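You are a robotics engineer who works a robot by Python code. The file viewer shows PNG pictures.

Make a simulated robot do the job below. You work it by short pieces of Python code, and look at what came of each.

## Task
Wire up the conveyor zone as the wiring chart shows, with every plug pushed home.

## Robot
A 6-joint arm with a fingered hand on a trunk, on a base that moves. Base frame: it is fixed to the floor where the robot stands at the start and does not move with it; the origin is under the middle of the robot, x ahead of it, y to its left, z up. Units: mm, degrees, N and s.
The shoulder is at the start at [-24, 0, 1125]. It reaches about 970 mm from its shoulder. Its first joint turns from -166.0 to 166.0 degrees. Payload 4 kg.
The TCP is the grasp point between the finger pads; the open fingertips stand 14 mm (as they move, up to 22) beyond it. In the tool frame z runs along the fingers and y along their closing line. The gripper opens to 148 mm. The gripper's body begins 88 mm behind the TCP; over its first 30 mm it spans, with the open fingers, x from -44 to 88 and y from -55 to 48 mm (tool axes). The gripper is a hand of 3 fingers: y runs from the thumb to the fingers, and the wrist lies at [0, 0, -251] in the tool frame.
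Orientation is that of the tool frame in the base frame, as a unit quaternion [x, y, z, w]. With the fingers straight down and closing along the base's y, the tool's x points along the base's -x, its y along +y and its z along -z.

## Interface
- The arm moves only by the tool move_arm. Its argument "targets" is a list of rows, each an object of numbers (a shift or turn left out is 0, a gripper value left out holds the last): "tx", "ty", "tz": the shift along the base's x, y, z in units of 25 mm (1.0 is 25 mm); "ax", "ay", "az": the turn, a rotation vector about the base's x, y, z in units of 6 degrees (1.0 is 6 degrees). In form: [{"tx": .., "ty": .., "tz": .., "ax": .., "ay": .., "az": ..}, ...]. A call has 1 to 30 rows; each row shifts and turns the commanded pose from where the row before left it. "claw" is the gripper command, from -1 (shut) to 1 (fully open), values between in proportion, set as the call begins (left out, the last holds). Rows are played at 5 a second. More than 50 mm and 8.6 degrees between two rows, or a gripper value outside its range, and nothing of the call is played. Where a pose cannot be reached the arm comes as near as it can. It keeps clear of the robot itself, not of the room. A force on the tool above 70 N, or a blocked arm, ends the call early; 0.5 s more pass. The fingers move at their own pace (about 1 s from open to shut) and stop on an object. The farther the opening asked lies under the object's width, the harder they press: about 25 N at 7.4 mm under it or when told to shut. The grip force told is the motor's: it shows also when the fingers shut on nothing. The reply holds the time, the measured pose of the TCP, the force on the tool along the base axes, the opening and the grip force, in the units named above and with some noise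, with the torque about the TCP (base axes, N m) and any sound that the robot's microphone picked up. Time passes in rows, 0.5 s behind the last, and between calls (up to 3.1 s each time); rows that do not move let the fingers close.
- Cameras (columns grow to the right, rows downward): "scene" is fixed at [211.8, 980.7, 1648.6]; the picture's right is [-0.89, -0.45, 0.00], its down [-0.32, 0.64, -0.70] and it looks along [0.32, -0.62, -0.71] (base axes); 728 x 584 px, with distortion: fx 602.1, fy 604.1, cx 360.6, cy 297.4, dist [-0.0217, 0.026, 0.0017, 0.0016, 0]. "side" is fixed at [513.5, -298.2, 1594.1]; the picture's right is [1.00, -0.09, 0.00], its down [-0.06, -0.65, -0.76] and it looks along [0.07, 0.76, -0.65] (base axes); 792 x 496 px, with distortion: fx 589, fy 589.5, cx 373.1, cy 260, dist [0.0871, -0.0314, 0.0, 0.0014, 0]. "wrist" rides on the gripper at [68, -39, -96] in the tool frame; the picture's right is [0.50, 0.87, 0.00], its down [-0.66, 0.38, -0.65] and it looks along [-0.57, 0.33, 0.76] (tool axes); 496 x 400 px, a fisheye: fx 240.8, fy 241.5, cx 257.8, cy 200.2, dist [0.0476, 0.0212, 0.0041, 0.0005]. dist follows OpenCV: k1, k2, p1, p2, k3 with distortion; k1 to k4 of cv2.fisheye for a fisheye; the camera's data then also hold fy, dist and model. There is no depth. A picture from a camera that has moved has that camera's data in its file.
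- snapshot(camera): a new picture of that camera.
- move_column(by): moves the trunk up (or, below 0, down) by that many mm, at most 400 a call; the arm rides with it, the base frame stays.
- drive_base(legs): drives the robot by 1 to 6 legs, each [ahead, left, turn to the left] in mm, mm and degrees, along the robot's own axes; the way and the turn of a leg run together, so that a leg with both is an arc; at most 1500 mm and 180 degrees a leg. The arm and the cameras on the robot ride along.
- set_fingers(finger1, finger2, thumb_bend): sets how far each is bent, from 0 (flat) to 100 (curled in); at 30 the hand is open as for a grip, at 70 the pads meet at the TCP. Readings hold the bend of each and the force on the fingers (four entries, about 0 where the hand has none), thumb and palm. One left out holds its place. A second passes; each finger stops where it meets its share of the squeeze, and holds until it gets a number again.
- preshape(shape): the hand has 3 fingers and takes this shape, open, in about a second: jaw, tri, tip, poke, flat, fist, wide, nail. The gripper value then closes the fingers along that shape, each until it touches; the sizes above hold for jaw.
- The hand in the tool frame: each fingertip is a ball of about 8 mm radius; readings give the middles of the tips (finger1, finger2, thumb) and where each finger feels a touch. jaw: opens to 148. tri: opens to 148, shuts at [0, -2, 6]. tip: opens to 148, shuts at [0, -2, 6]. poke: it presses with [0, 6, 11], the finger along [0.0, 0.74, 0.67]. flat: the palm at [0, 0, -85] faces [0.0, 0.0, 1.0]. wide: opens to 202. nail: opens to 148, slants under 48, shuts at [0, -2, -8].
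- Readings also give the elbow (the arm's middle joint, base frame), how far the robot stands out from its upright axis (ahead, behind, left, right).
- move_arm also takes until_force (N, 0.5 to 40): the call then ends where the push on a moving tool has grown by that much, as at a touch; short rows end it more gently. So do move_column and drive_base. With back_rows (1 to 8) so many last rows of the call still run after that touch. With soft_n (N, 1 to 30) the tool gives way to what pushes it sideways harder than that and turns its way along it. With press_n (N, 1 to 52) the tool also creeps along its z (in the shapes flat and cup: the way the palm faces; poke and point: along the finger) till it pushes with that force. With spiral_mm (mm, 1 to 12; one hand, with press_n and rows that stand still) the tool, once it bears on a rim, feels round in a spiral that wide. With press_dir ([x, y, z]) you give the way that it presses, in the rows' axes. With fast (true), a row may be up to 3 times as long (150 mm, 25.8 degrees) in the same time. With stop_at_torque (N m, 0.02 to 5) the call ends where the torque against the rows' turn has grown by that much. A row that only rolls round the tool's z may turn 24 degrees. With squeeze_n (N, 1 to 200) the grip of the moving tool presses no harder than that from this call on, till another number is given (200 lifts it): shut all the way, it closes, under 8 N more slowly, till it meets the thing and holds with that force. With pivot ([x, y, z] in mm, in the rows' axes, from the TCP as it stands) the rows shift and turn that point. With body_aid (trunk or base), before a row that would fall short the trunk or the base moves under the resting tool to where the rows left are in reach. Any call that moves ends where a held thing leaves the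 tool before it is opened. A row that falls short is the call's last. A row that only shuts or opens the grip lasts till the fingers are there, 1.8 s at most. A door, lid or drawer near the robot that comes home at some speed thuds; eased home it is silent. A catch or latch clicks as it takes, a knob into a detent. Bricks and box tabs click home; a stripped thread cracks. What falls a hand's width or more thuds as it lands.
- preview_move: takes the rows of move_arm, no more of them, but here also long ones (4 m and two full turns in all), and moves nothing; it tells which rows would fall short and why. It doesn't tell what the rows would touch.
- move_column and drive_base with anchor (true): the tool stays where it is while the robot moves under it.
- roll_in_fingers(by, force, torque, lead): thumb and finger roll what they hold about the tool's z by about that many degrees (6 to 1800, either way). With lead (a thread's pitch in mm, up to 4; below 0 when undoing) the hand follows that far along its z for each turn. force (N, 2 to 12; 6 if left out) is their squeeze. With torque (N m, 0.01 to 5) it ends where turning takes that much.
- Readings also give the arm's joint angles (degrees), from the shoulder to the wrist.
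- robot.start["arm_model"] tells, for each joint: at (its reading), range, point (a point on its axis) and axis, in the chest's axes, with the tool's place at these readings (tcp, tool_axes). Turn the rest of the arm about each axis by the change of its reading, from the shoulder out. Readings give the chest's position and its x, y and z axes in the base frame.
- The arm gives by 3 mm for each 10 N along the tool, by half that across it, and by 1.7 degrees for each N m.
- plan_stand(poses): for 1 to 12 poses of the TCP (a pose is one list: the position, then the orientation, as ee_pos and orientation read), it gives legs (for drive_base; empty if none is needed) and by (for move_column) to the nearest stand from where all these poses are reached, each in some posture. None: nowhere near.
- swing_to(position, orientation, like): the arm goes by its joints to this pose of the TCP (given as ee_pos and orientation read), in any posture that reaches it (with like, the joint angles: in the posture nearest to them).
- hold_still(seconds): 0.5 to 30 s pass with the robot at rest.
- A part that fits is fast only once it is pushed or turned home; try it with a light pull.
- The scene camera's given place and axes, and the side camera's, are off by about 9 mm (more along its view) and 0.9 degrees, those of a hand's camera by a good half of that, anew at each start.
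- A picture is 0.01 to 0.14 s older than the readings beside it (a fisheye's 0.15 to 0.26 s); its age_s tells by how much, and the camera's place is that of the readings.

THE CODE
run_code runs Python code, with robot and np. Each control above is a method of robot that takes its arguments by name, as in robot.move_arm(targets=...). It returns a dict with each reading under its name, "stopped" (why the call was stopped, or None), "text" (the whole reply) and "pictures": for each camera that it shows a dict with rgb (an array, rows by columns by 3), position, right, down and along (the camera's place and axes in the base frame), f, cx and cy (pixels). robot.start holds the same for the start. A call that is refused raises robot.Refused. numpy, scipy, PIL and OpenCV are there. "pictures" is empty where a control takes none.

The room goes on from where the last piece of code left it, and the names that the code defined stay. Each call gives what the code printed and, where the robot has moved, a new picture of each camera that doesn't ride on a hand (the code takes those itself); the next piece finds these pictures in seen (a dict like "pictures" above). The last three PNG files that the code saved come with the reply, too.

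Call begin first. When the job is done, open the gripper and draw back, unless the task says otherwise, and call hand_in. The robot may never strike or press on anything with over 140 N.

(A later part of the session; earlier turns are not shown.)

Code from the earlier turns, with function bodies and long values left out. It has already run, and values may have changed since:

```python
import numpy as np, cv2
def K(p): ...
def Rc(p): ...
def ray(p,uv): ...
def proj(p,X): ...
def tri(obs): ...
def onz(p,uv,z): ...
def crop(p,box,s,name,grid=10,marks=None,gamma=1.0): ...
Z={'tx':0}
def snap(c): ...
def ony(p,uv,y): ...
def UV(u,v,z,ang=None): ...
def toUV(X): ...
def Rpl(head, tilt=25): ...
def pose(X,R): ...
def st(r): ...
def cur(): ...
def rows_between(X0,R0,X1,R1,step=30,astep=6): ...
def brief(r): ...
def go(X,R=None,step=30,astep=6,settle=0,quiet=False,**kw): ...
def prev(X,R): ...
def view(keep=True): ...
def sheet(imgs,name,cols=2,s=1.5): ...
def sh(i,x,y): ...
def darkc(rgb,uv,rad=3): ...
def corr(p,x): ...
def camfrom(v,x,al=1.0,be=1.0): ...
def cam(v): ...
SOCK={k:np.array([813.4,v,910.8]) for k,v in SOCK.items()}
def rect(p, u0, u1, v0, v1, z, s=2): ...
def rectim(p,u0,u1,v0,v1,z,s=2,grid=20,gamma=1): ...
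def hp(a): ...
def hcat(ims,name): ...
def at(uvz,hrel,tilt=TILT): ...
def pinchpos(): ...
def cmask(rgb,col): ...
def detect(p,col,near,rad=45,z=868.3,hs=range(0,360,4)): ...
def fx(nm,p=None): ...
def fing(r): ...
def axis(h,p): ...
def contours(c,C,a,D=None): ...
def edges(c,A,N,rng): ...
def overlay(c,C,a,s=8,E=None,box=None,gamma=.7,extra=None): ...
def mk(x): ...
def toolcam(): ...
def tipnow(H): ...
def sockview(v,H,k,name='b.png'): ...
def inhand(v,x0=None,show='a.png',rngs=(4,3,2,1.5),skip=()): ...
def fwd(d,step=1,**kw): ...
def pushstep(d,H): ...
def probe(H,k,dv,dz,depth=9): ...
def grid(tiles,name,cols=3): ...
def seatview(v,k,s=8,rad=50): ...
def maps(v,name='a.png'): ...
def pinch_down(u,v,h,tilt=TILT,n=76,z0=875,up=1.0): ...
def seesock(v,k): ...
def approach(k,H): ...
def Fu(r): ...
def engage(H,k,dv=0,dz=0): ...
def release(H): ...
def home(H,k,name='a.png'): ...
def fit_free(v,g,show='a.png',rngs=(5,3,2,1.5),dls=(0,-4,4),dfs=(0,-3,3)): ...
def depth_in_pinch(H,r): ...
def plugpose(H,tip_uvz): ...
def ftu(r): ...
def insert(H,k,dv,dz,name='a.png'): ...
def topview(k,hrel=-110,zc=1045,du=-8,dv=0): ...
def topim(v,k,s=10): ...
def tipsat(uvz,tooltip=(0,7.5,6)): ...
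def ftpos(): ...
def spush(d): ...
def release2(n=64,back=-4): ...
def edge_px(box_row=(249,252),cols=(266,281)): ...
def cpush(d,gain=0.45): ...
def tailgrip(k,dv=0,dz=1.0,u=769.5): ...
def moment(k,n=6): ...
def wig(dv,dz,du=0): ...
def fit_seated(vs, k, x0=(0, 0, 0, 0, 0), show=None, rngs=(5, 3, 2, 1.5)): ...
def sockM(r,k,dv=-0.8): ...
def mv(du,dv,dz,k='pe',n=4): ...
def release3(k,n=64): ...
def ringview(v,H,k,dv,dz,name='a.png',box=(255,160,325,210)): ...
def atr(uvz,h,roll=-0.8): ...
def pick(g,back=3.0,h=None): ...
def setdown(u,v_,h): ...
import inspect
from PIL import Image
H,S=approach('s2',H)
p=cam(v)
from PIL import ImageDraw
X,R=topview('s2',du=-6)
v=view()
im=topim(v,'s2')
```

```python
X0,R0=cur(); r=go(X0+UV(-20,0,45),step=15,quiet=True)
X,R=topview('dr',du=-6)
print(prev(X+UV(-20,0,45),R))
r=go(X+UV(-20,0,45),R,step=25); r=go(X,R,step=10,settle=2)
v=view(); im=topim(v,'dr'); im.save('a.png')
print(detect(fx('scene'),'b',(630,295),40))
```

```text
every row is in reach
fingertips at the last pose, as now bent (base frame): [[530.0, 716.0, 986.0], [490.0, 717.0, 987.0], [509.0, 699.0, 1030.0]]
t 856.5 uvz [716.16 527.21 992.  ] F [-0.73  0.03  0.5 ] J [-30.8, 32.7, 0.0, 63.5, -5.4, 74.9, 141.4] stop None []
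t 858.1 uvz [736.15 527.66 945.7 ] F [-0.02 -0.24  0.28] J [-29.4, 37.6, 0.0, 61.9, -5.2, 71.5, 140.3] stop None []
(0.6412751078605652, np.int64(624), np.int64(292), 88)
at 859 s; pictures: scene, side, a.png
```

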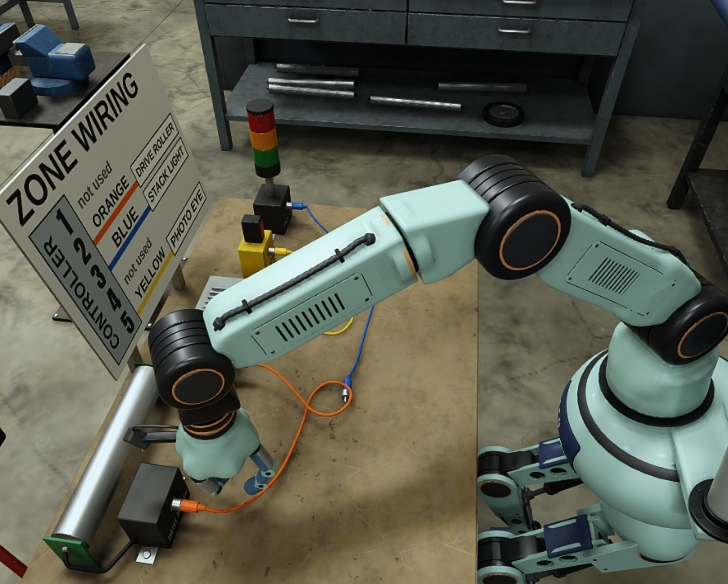

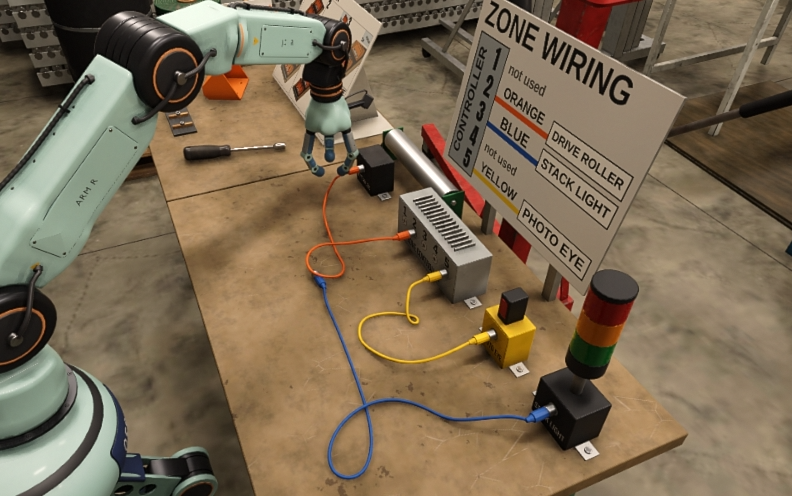

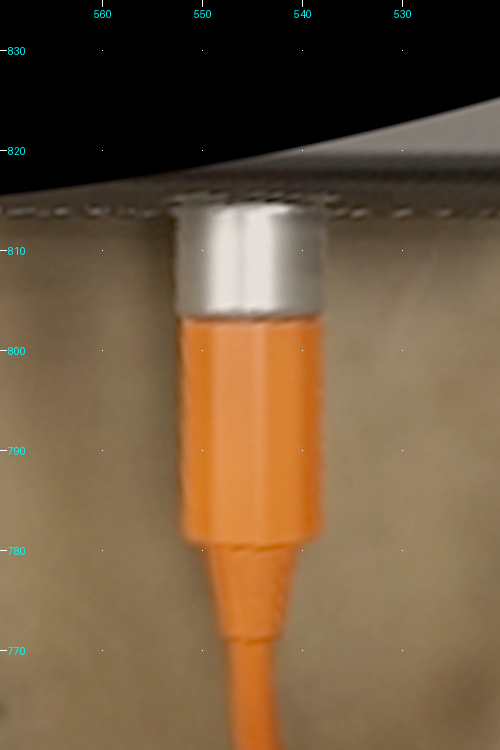

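```python
X0,R0=cur(); r=go(X0+UV(-30,0,40),step=15,quiet=True)
r=go(*at((624,292,975),0),step=25)
r=go(*at((624,292,935),0),step=12,settle=2)
v1=view()
r=go(*at((624,292,935),88),step=12,settle=2)
v2=view()
ims=[rectim(cam(vv),570,720,220,390,870,5,20,.8) for vv in (v1,v2)]
hcat(ims,'a.png')
hcat([Image.fromarray(cam(vv)['rgb']).resize((992,800),Image.LANCZOS).rotate(180) for vv in (v1,v2)],'b.png')
```

```text
t 864.1 uvz [612.43 293.91 975.8 ] F [ 0.28 -1.04  0.8 ] J [-11.6, -6.1, 0.0, 129.5, -18.0, 22.6, 25.9] stop None []
t 865.8 uvz [612.68 290.56 937.2 ] F [ 0.11  0.05 -0.18] J [-10.8, -1.5, 0.0, 131.8, -22.4, 16.2, 30.4] stop None []
t 869.8 uvz [624.06 280.18 935.8 ] F [0.2  0.01 0.22] J [7.4, 12.2, 0.0, 111.0, 32.8, 54.0, -116.9] stop None []
at 870 s; pictures: scene, side, a.png, b.png
```

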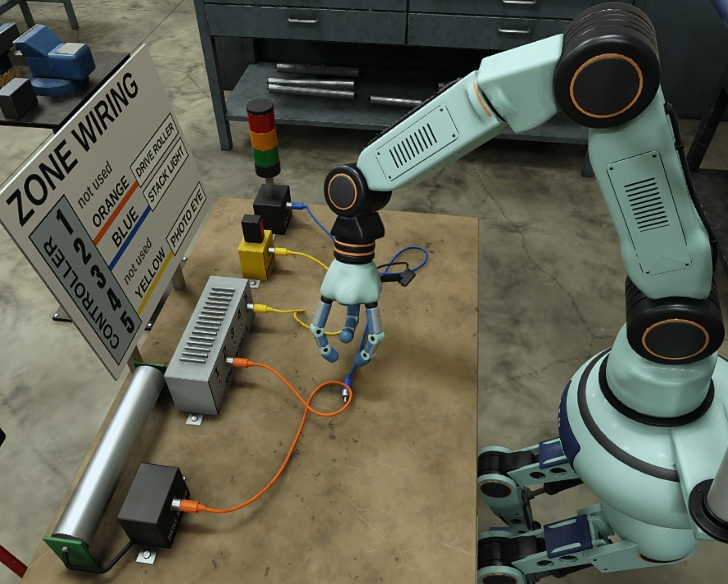

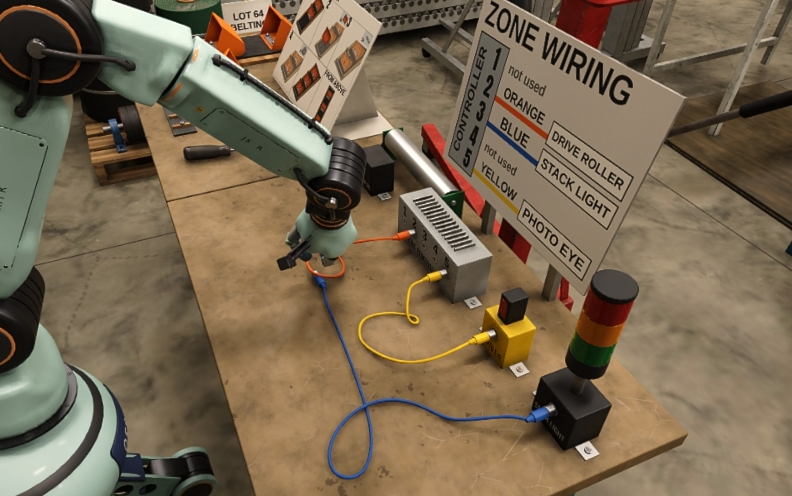

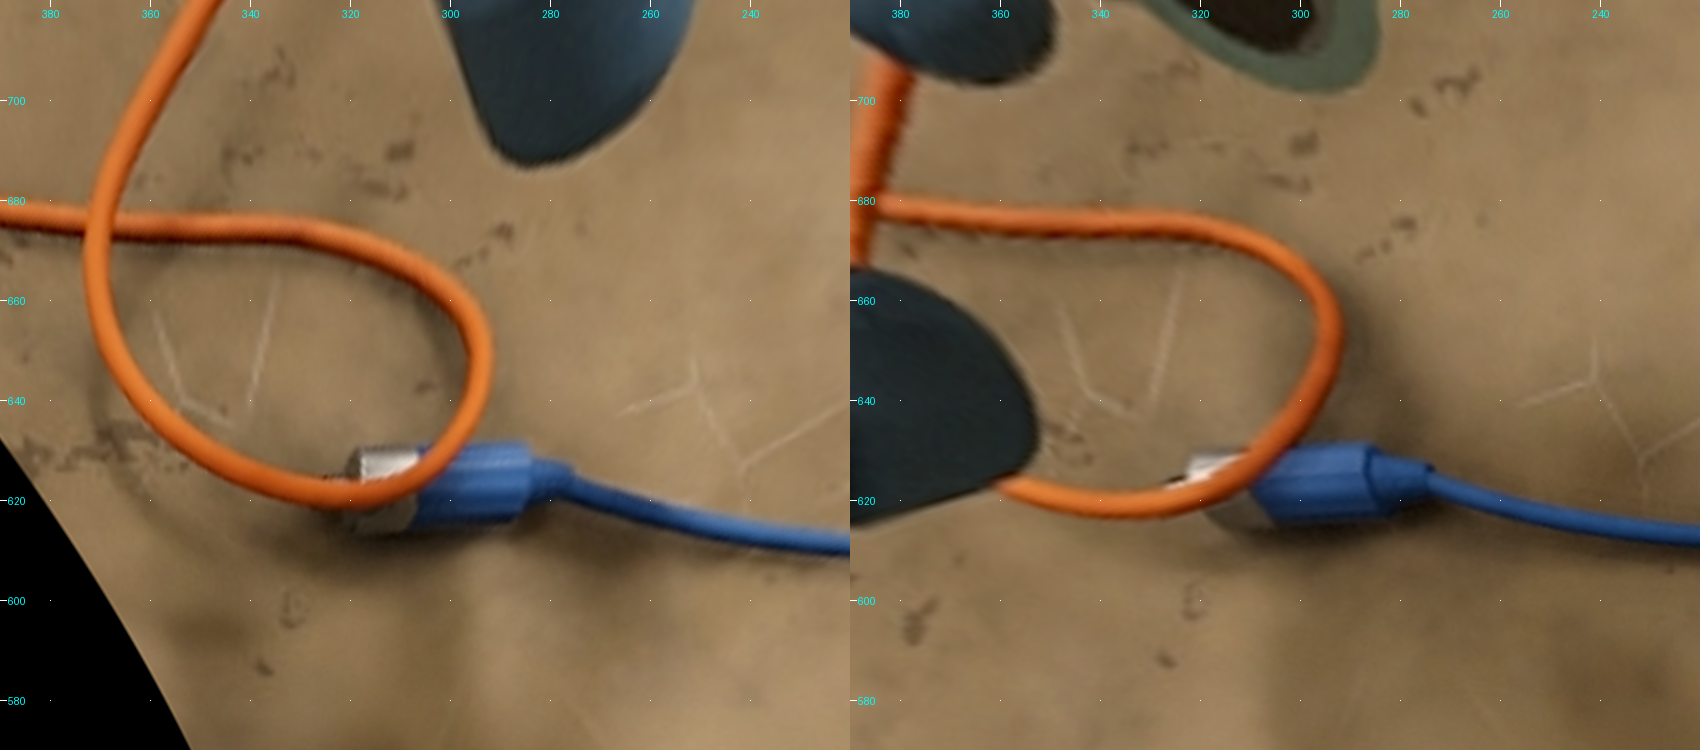

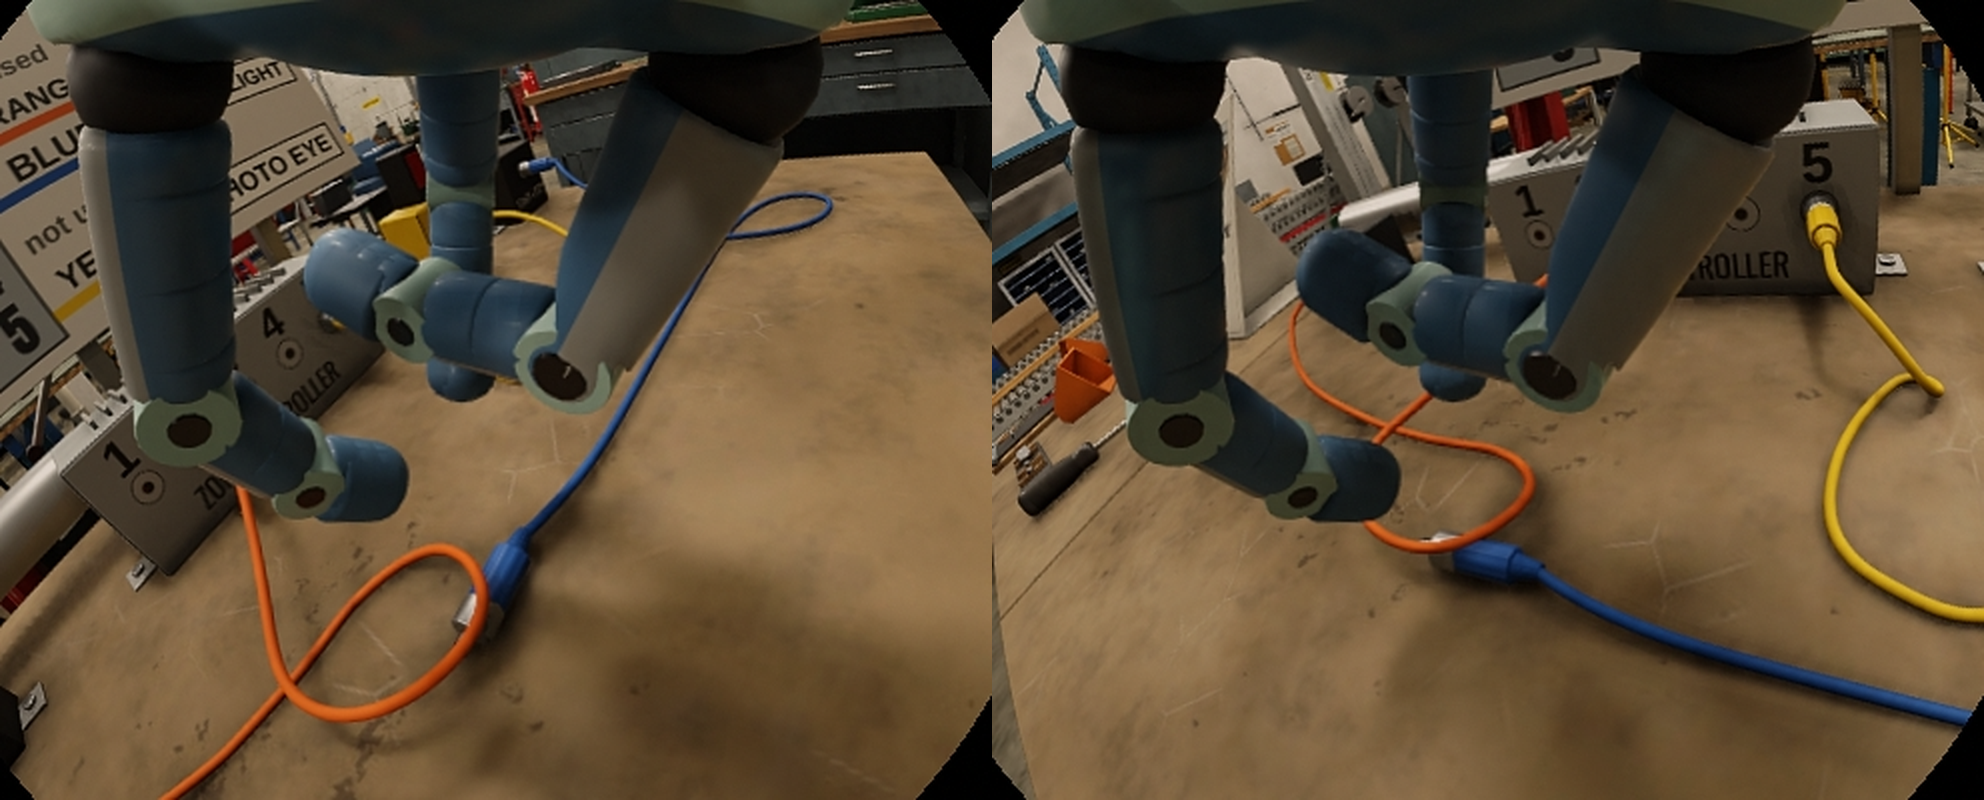

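```python
r=go(*at((624,275,903),90),step=8,settle=2)
v=view(); g,q=fit_free(v,(623.5,296,90),show='a.png',dls=(0,),dfs=(0,))
hcat([Image.open('a.png'),rectim(cam(v),580,680,230,350,868,5,20,.8)],'a.png')
```

```text
t 871.9 uvz [624.71 263.61 904.6 ] F [ 0.02 -0.14 -0.02] J [9.4, 16.1, 0.0, 111.1, 33.9, 52.4, -123.0] stop None []
free fit [625.4  296.01  87.65] res 0.31 q 72
at 872 s; pictures: scene, side, a.png
```

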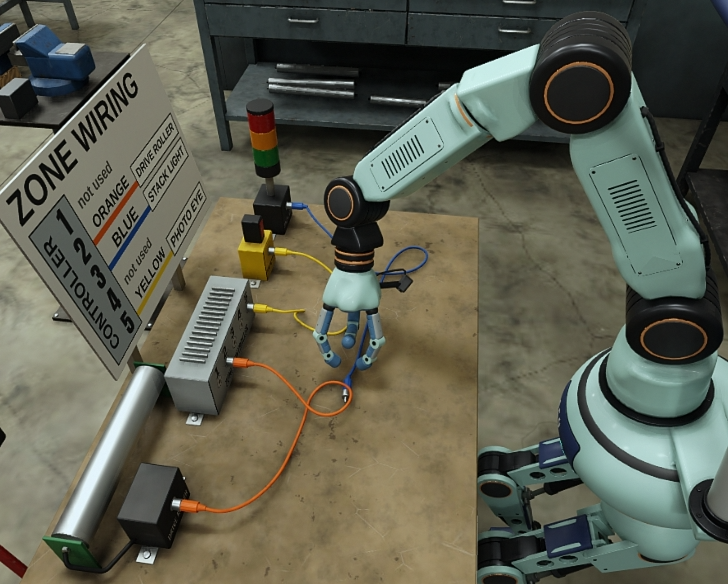

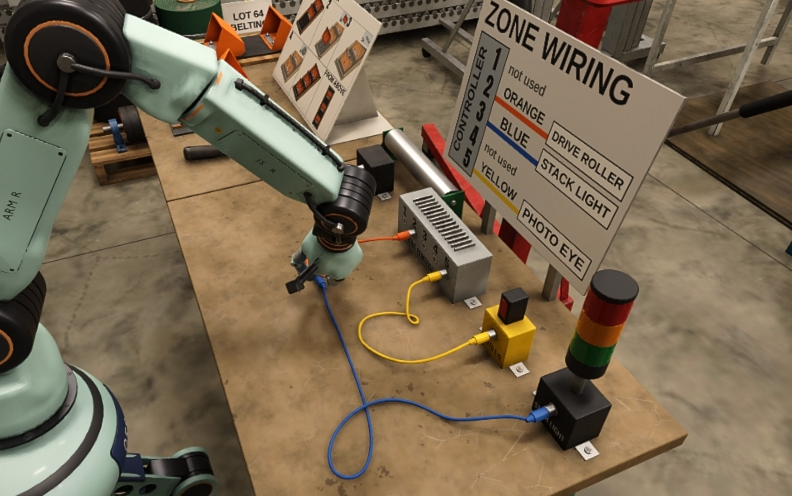

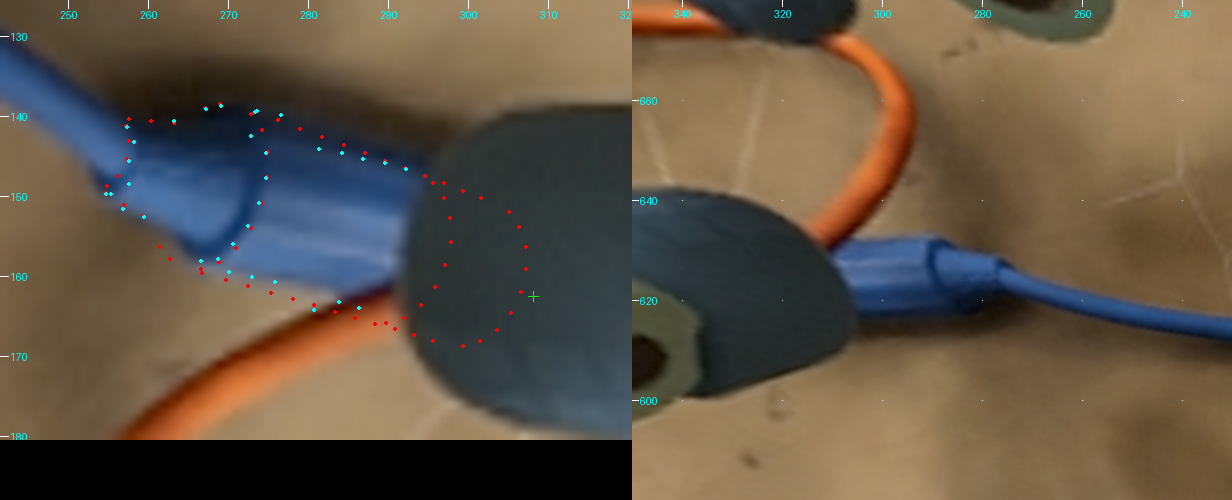

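```python
r=st(robot.set_fingers(finger1=63,finger2=63)); fing(r)
r=go(*atr((624.8,276.5,876),89),step=6,settle=1)
r=st(robot.move_arm(targets=[{'tz':-0.03}]*12,until_force=2.5)); ff=r['finger forces'][:2]; print('touch at',pinchpos(),ff,bool(r['stopped']))
r=st(robot.move_arm(targets=[{'tz':(1.1+0.3*sum(ff))/25},Z])); print(pinchpos(),r['finger forces'][:2])
r=st(robot.set_fingers(finger1=77,finger2=77)); fing(r)
v=view(); a=Image.fromarray(cam(v)['rgb']).crop((150,80,400,280)).resize((1000,800),Image.LANCZOS).rotate(180); a.save('a.png')
```

```text
bend [63.0, 63.0, 100.0] tips [[18.4, 10.1, 6.0], [-18.0, 9.3, 5.1]] ff [0.0, 0.0, 0.0] touch None F [ 0.25  0.17 -0.07] None
t 874.7 uvz [626.24 266.26 877.9 ] F [ 0.03  0.09 -0.1 ] J [9.3, 18.4, 0.0, 113.1, 37.1, 48.0, -126.5] stop None []
touch at [625.38 276.14 869.69] [3.9, 0.0] True
[626.61 277.84 871.47] [0.1, 0.0]
bend [72.0, 72.0, 100.0] tips [[7.3, -0.4, 2.1], [-6.5, 0.1, 2.4]] ff [5.7, 5.4, 0.0] touch [[3.3, 2.2, 7.6], [-2.9, 2.0, 8.6], None] F [0.06 0.08 0.15] None
at 880 s; pictures: scene, side, a.png
```

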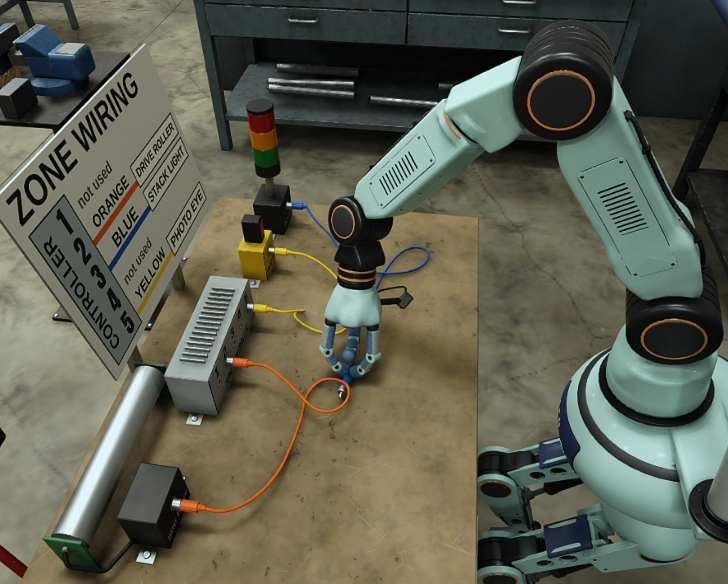

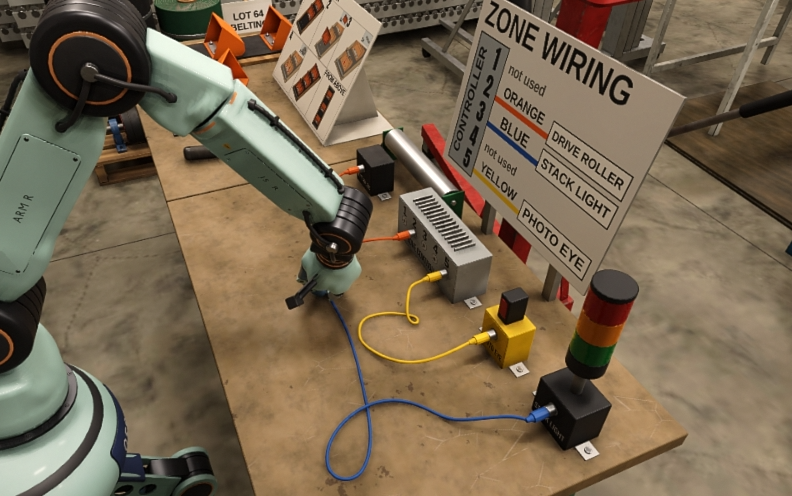

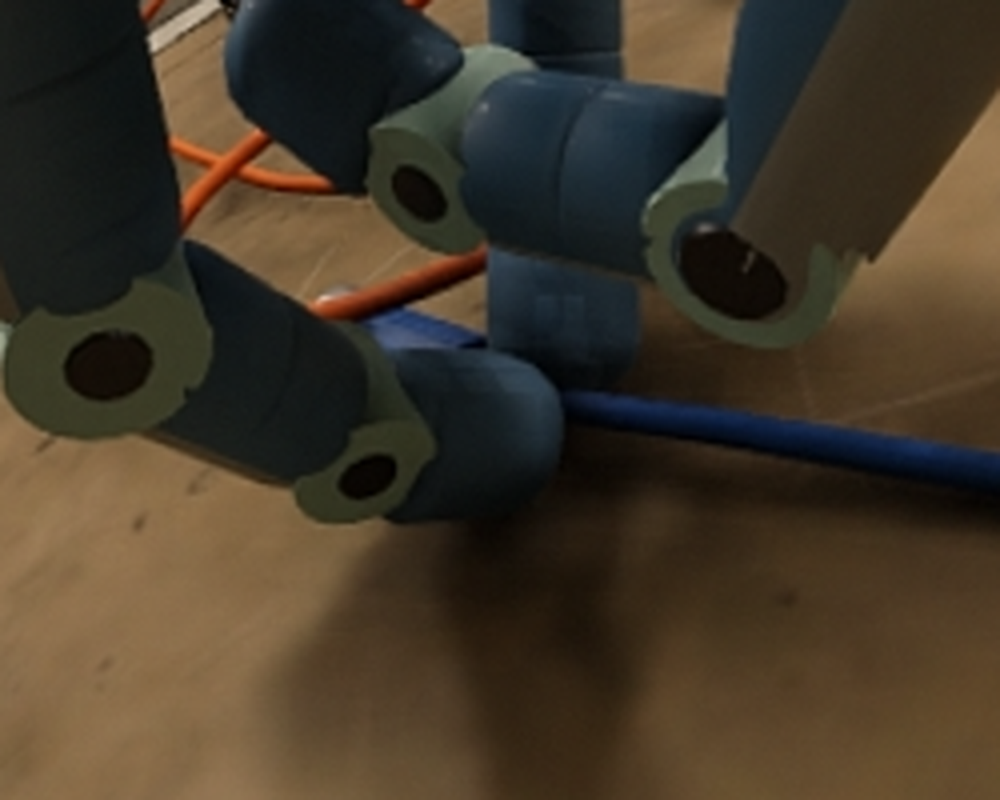

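```python
X,R=cur(); r=go(X+UV(-6,-30,1.5),step=5,until_force=5); fing(r)
X,R=cur(); r=go(X+UV(-14,-28,0),step=5,until_force=5,settle=2); fing(r)
v=view(); a=Image.fromarray(cam(v)['rgb']).crop((150,80,400,280)).resize((1000,800),Image.LANCZOS).rotate(180)
hcat([a,rectim(v['scene'] if 'position' in v['scene'] else fx('scene'),540,760,160,400,868,3.6,20,.8)],'a.png')
```

```text
t 882.1 uvz [618.4 236.4 872.7] F [0.73 0.28 0.3 ] J [13.2, 19.0, 0.0, 113.3, 36.9, 49.1, -130.2] stop None []
bend [72.0, 72.0, 100.0] tips [[7.3, -0.4, 2.1], [-6.5, 0.1, 2.4]] ff [5.6, 5.1, 0.1] touch [[3.0, 2.0, 8.1], [-1.9, 1.9, 8.9], None] F [0.73 0.28 0.3 ] None
t 884.1 uvz [604.28 209.5  873.2 ] F [-0.3  -0.36 -0.27] J [17.1, 18.6, 0.0, 114.5, 36.6, 50.2, -133.9] stop None []
bend [72.0, 72.0, 100.0] tips [[7.3, -0.4, 2.1], [-6.5, 0.1, 2.4]] ff [5.3, 4.8, 0.1] touch [[2.4, 1.8, 8.2], [-2.3, 2.0, 9.0], None] F [-0.3  -0.36 -0.27] None
at 885 s; pictures: scene, side, a.png
```

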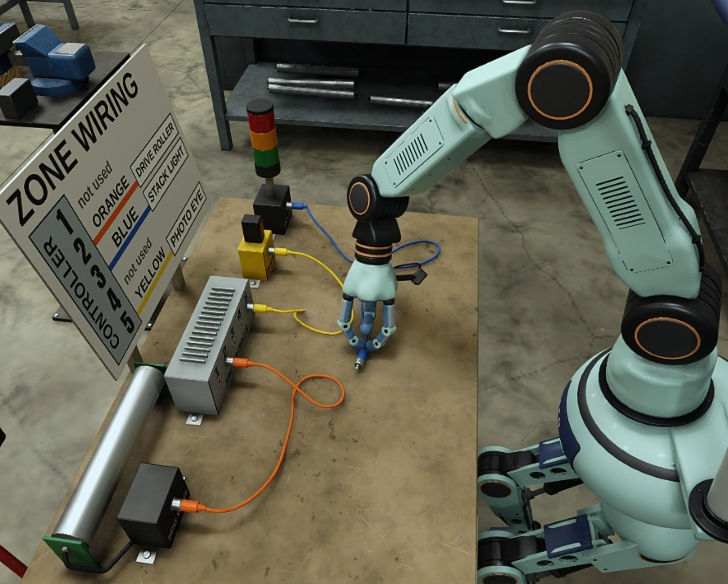

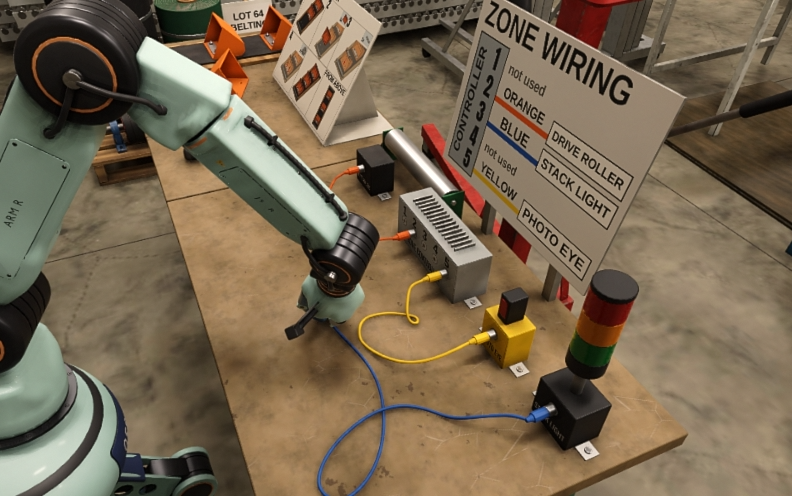

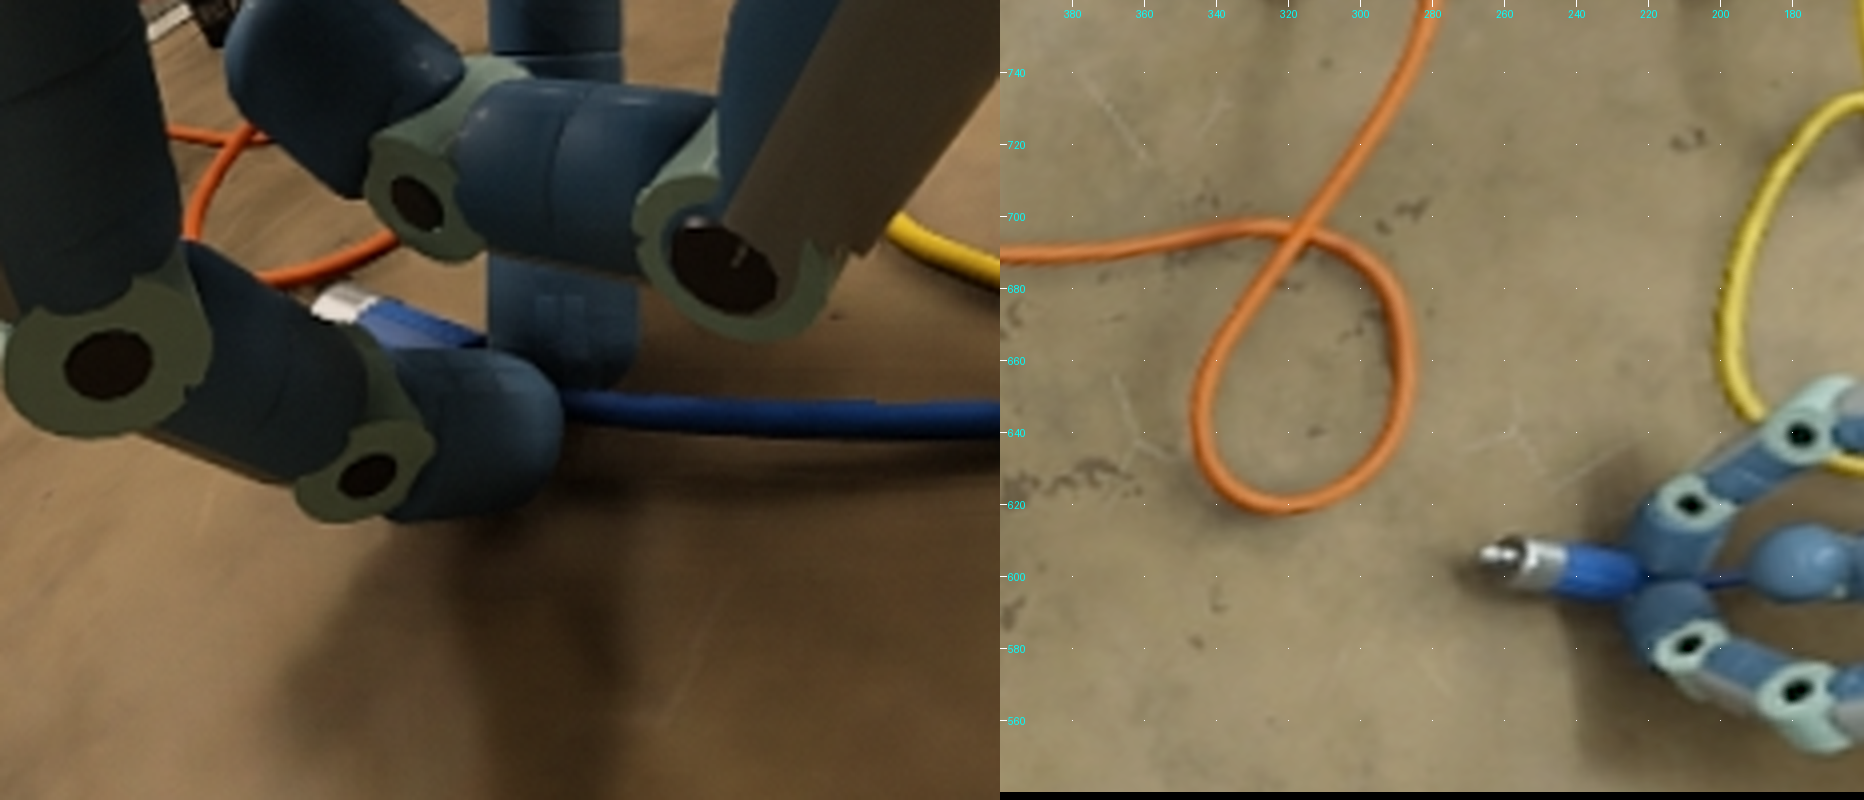

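```python
X,R=cur(); r=go(X+UV(-18,6,-1.5),step=5,until_force=4,settle=1); fing(r)
r=st(robot.set_fingers(finger1=62,finger2=62)); fing(r)
X,R=cur(); r=go(X+UV(0,0,30),step=8)
g0=detect(fx('scene'),'b',(586,245),30); print(g0)
r=go(*at((g0[1],g0[2],903),g0[3]),step=8,settle=2)
v=view(); g,q=fit_free(v,g0[1:])
```

```text
t 885.8 uvz [587.35 214.04 872.9 ] F [ 0.44 -0.57  0.7 ] J [17.1, 16.7, 0.0, 118.3, 37.6, 48.6, -135.5] stop None []
bend [72.0, 72.0, 100.0] tips [[7.3, -0.4, 2.1], [-6.5, 0.1, 2.4]] ff [5.2, 4.7, 0.0] touch [[3.4, 1.7, 8.2], [-3.8, 1.9, 8.4], None] F [ 0.44 -0.57  0.7 ] None
bend [62.0, 62.0, 100.0] tips [[19.7, 10.6, 5.5], [-19.8, 10.6, 6.2]] ff [0.0, 0.1, 0.0] touch None F [-0.05 -0.12  0.18] None
t 888.4 uvz [587.89 214.39 903.6 ] F [-0.66 -0.09  0.5 ] J [17.3, 13.3, 0.0, 117.3, 35.4, 52.2, -132.2] stop None []
(1.0941499471664429, np.int64(592), np.int64(236), 76)
t 889.4 uvz [589.43 224.94 902.9 ] F [ 0.13 -0.4  -0.07] J [16.3, 10.6, 0.0, 121.8, 40.5, 46.4, -123.5] stop None []
free fit [593.94 239.16  78.65] res 0.40 q 131
at 890 s; pictures: scene, side, a.png
```

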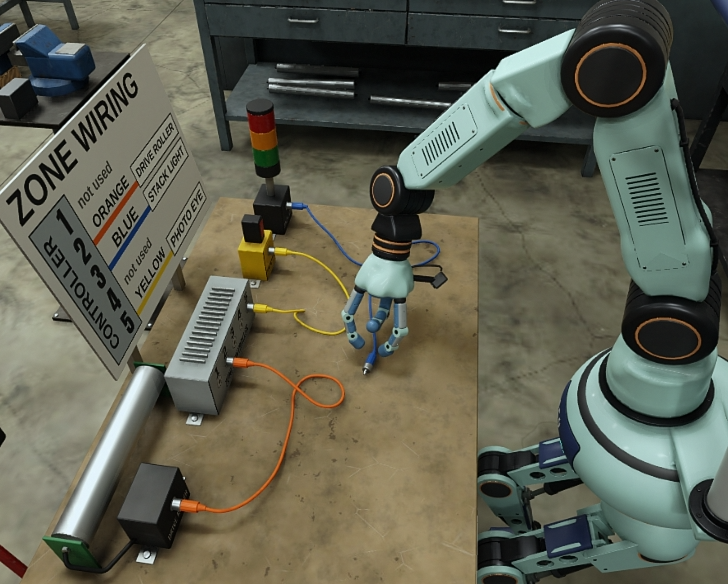

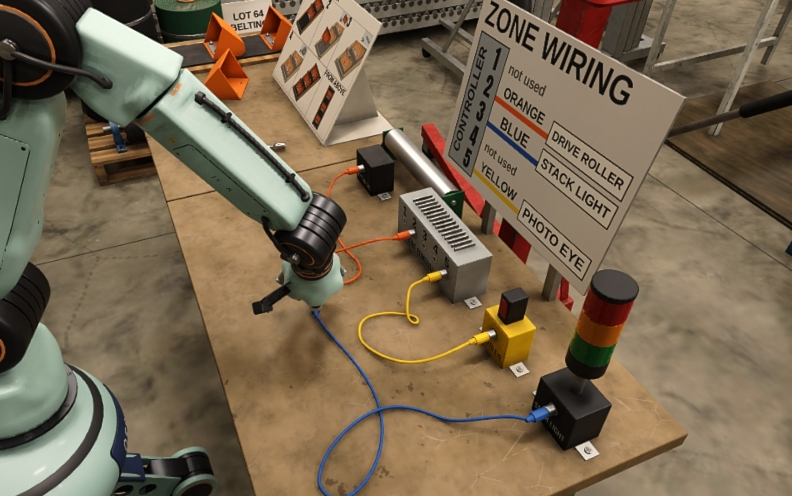

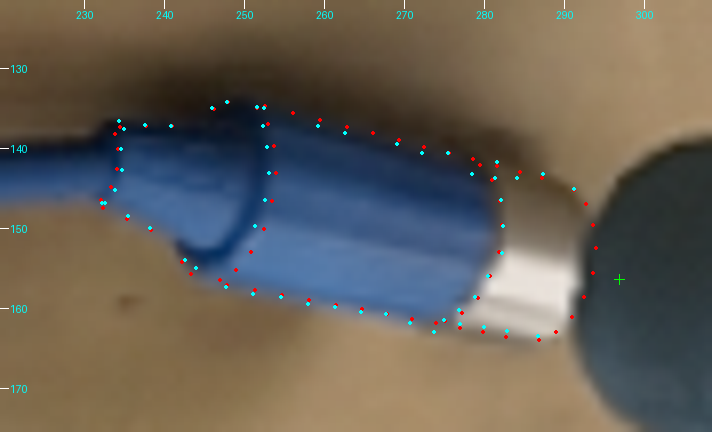

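```python
r=pick(g)
v=view(); H=inhand(v,np.array([0,2.3,6.2,0,-1.]),rngs=(6,4,3,2,1.5)); print(depth_in_pinch(H,v['r']))
```

```text
touch at [592.58 236.04 869.36] [3.0, 0.0] True
[593.97 237.36 871.35] [0.0, 0.0]
bend [69.0, 70.0, 100.0] tips [[12.5, 3.2, 3.5], [-11.2, 1.3, 2.9]] ff [9.9, 9.3, 0.1] touch [[6.8, 2.1, 5.1], [-5.6, 1.6, 4.7], None] F [-0.04  0.31  0.78] None
bend [69.0, 70.0, 100.0] tips [[12.1, 2.6, 2.6], [-10.5, 2.1, 2.8]] ff [12.5, 12.4, 0.0] touch [[7.0, 2.5, 4.1], [-6.1, 1.6, 4.3], None] F [0.24 1.8  7.74] None
bend [70.0, 70.0, 100.0] tips [[12.3, 1.2, 2.8], [-11.0, -0.4, 1.8]] ff [9.7, 9.4, 0.0] touch [[6.9, -0.2, 4.1], [-5.2, -0.5, 4.8], None] F [ 0.47  0.16 -0.1 ] None
C [0.26 2.22 6.68] yaw,pitch [-2.85 -1.05] tip [-1.33 30.94 20.72] mid [0.2  0.05 3.6 ] res 0.35 n 40
plug axis 3.1 below the tips, pinch 3.6 behind body middle
at 900 s; pictures: scene, side, a.png
```

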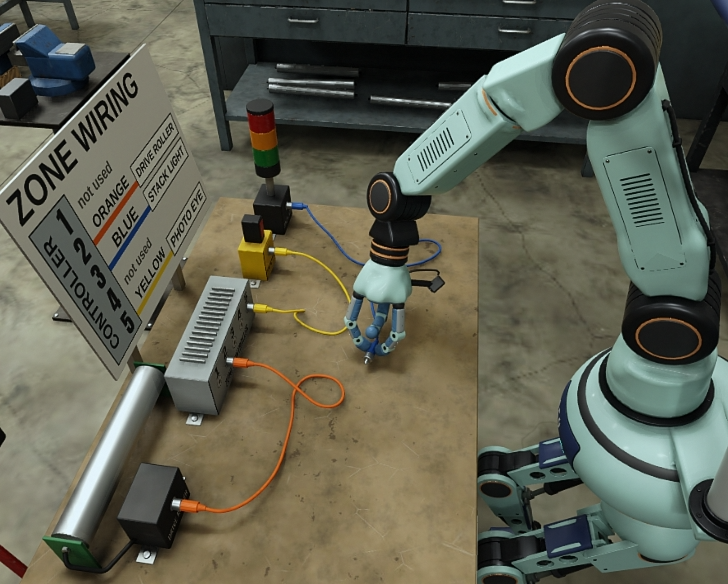

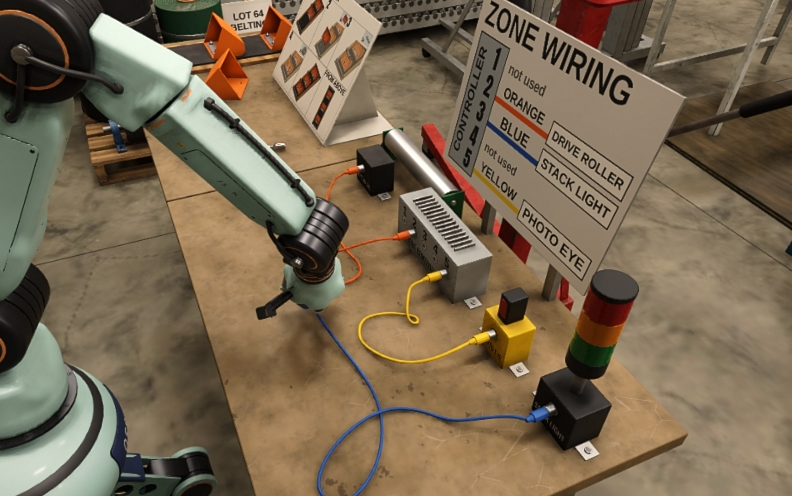

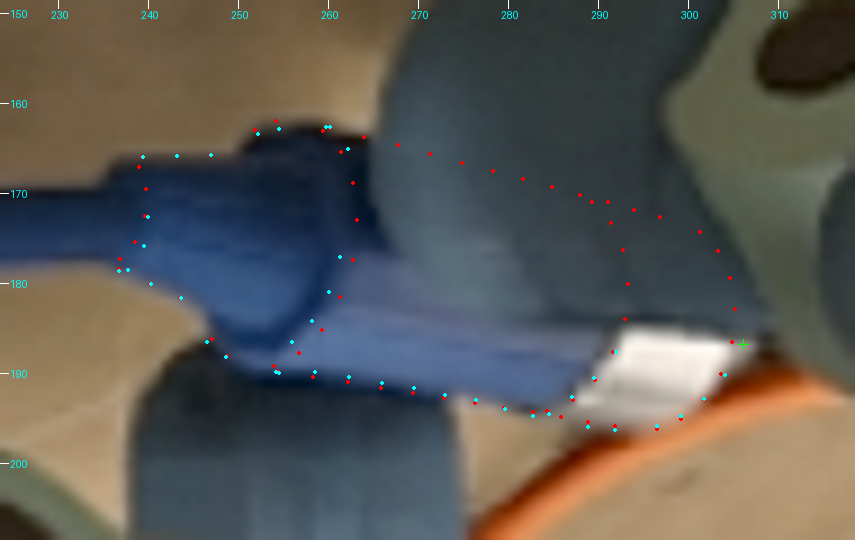

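```python
r=go(*at((625,258,915),30),step=10,astep=5,quiet=True)
r=go(*at((725,268,918),0),step=10,astep=5); fing(r)
H,S=approach('s3',H)
v=view(); Image.fromarray(cam(v)['rgb']).resize((1240,1000),Image.LANCZOS).rotate(180).save('b.png')
```

```text
t 905.1 uvz [715.7  268.76 920.6 ] F [ 0.29  0.85 -0.1 ] J [-5.2, 12.2, 0.0, 114.6, -8.3, 18.2, 11.9] stop None []
bend [70.0, 70.0, 100.0] tips [[12.3, 1.2, 2.8], [-11.0, -0.4, 1.8]] ff [9.5, 9.2, 0.0] touch [[6.8, 0.1, 3.9], [-5.7, -0.4, 3.7], None] F [ 0.29  0.85 -0.1 ] None
t 906.5 uvz [754.17 273.01 907.3 ] F [-0.   -0.63  0.4 ] J [-4.7, 18.2, 0.0, 106.7, -3.3, 20.1, 4.2] stop None []
bend [70.0, 70.0, 100.0] tips [[12.3, 1.2, 2.8], [-11.0, -0.4, 1.8]] ff [9.4, 9.3, 0.1] touch [[6.5, 0.4, 3.9], [-6.0, 0.0, 3.9], None] F [-0.17 -0.23 -0.18] None
C [0.28 2.21 6.76] yaw,pitch [-3.2  -1.52] tip [-1.51 30.79 21.03] mid [0.25 0.2  3.9 ] res 0.31 n 35
socket seen [ 0.   -2.06 -0.38] px [-2.25  1.45]
at 908 s; pictures: scene, side, a.png, b.png
```

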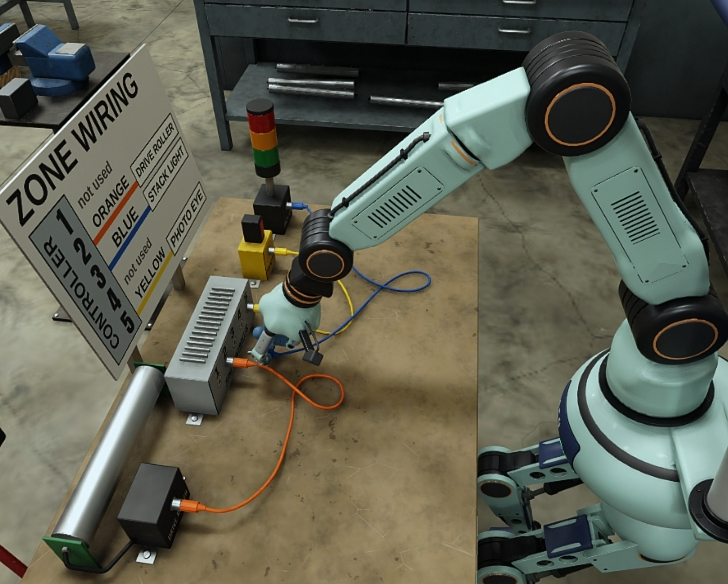

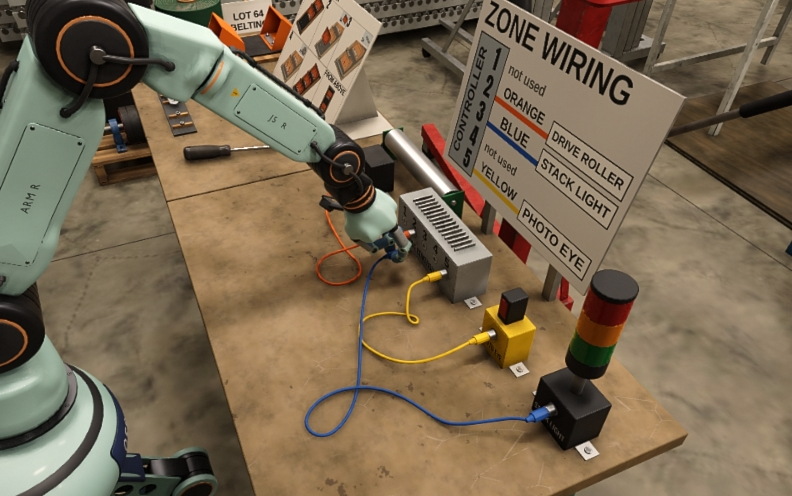

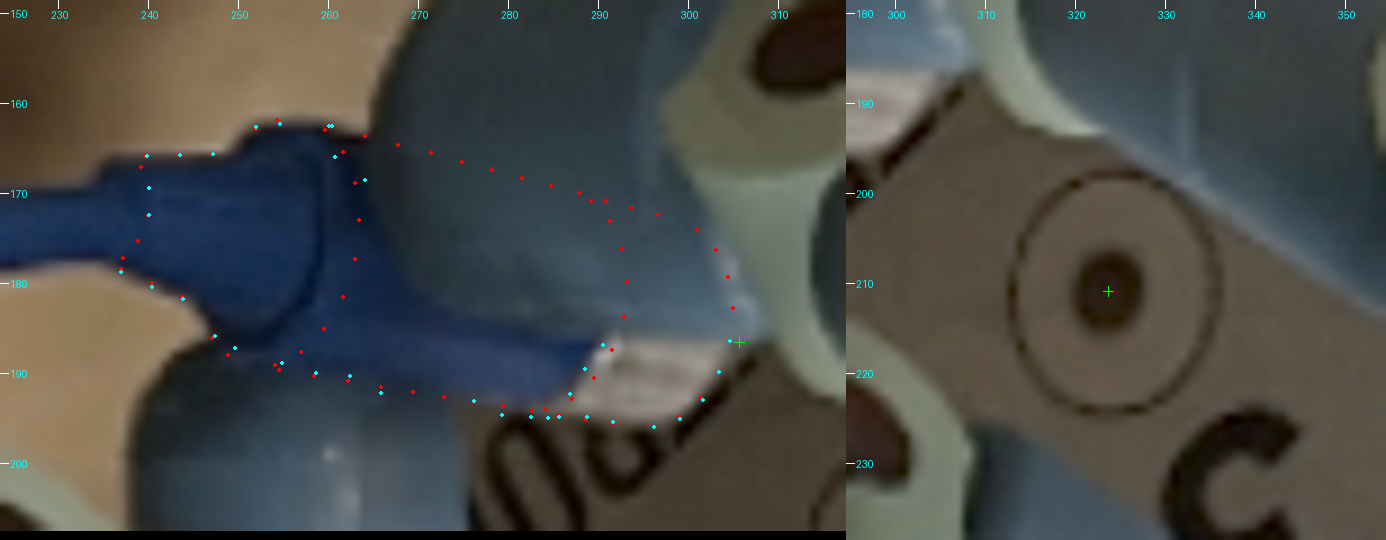

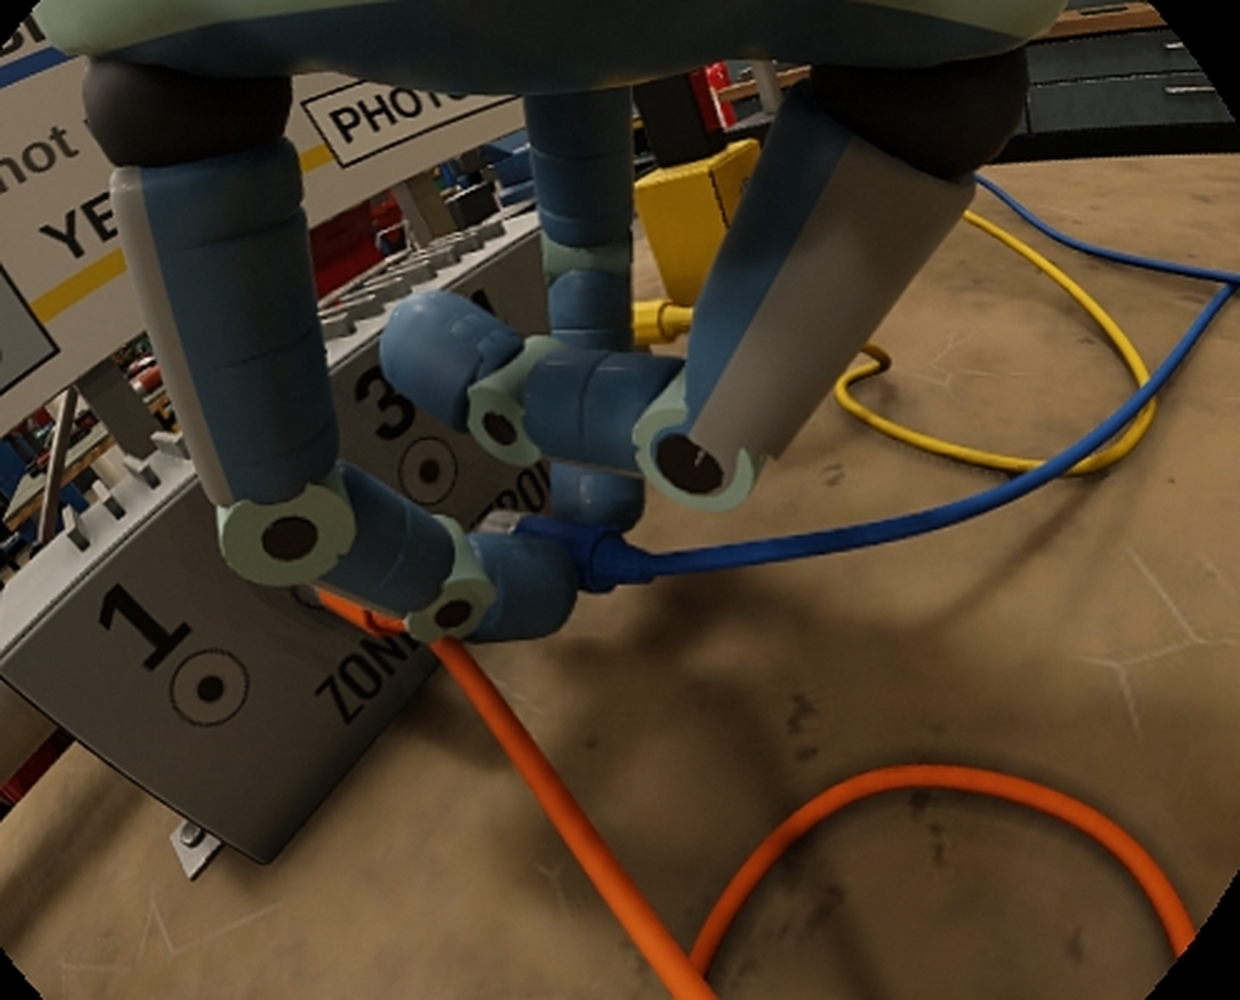

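```python
Ss=[S-SOCK['s3']]; xs=[]
for i in range(5):
    r=st(robot.move_arm(targets=[Z])); v=view(); S_,im=seesock(v,'s3'); Ss.append(S_-SOCK['s3'])
    h=inhand(v,H['x'],show=None); xs.append(h['x'])
print(np.mean(Ss,0),np.std(Ss,0),np.mean(xs,0))
```

```text
socket seen [ 0.   -2.01 -0.4 ] px [-2.22  1.38]
C [0.4  2.22 6.75] yaw,pitch [-2.93 -1.6 ] tip [-1.23 30.8  21.06] mid [0.45 0.05 4.65] res 0.25 n 35
socket seen [ 0.   -1.92 -0.4 ] px [-2.14  1.3 ]
C [0.22 2.33 7.02] yaw,pitch [-3.06 -1.53] tip [-1.49 30.92 21.3 ] mid [ 0.25 -0.95  3.95] res 0.28 n 36
socket seen [ 0.   -1.95 -0.43] px [-2.19  1.29]
C [0.5 2.2 6.6] yaw,pitch [-3.31 -1.97] tip [-1.35 30.67 21.09] mid [ 0.8  -0.6   3.45] res 0.29 n 34
socket seen [ 0.   -1.94 -0.4 ] px [-2.16  1.32]
C [0.57 2.24 6.42] yaw,pitch [-3.72 -2.34] tip [-1.5  30.6  21.08] mid [0.9 0.  3.9] res 0.28 n 31
socket seen [ 0.   -1.93 -0.4 ] px [-2.14  1.31]
C [0.44 2.14 6.63] yaw,pitch [-3.17 -1.77] tip [-1.33 30.66 21.02] mid [0.55 0.05 4.3 ] res 0.29 n 33
[ 0.   -1.97 -0.4 ] [0.   0.05 0.01] [ 0.62  2.23  6.69 -3.24 -1.84]
at 912 s; pictures: scene, side
```

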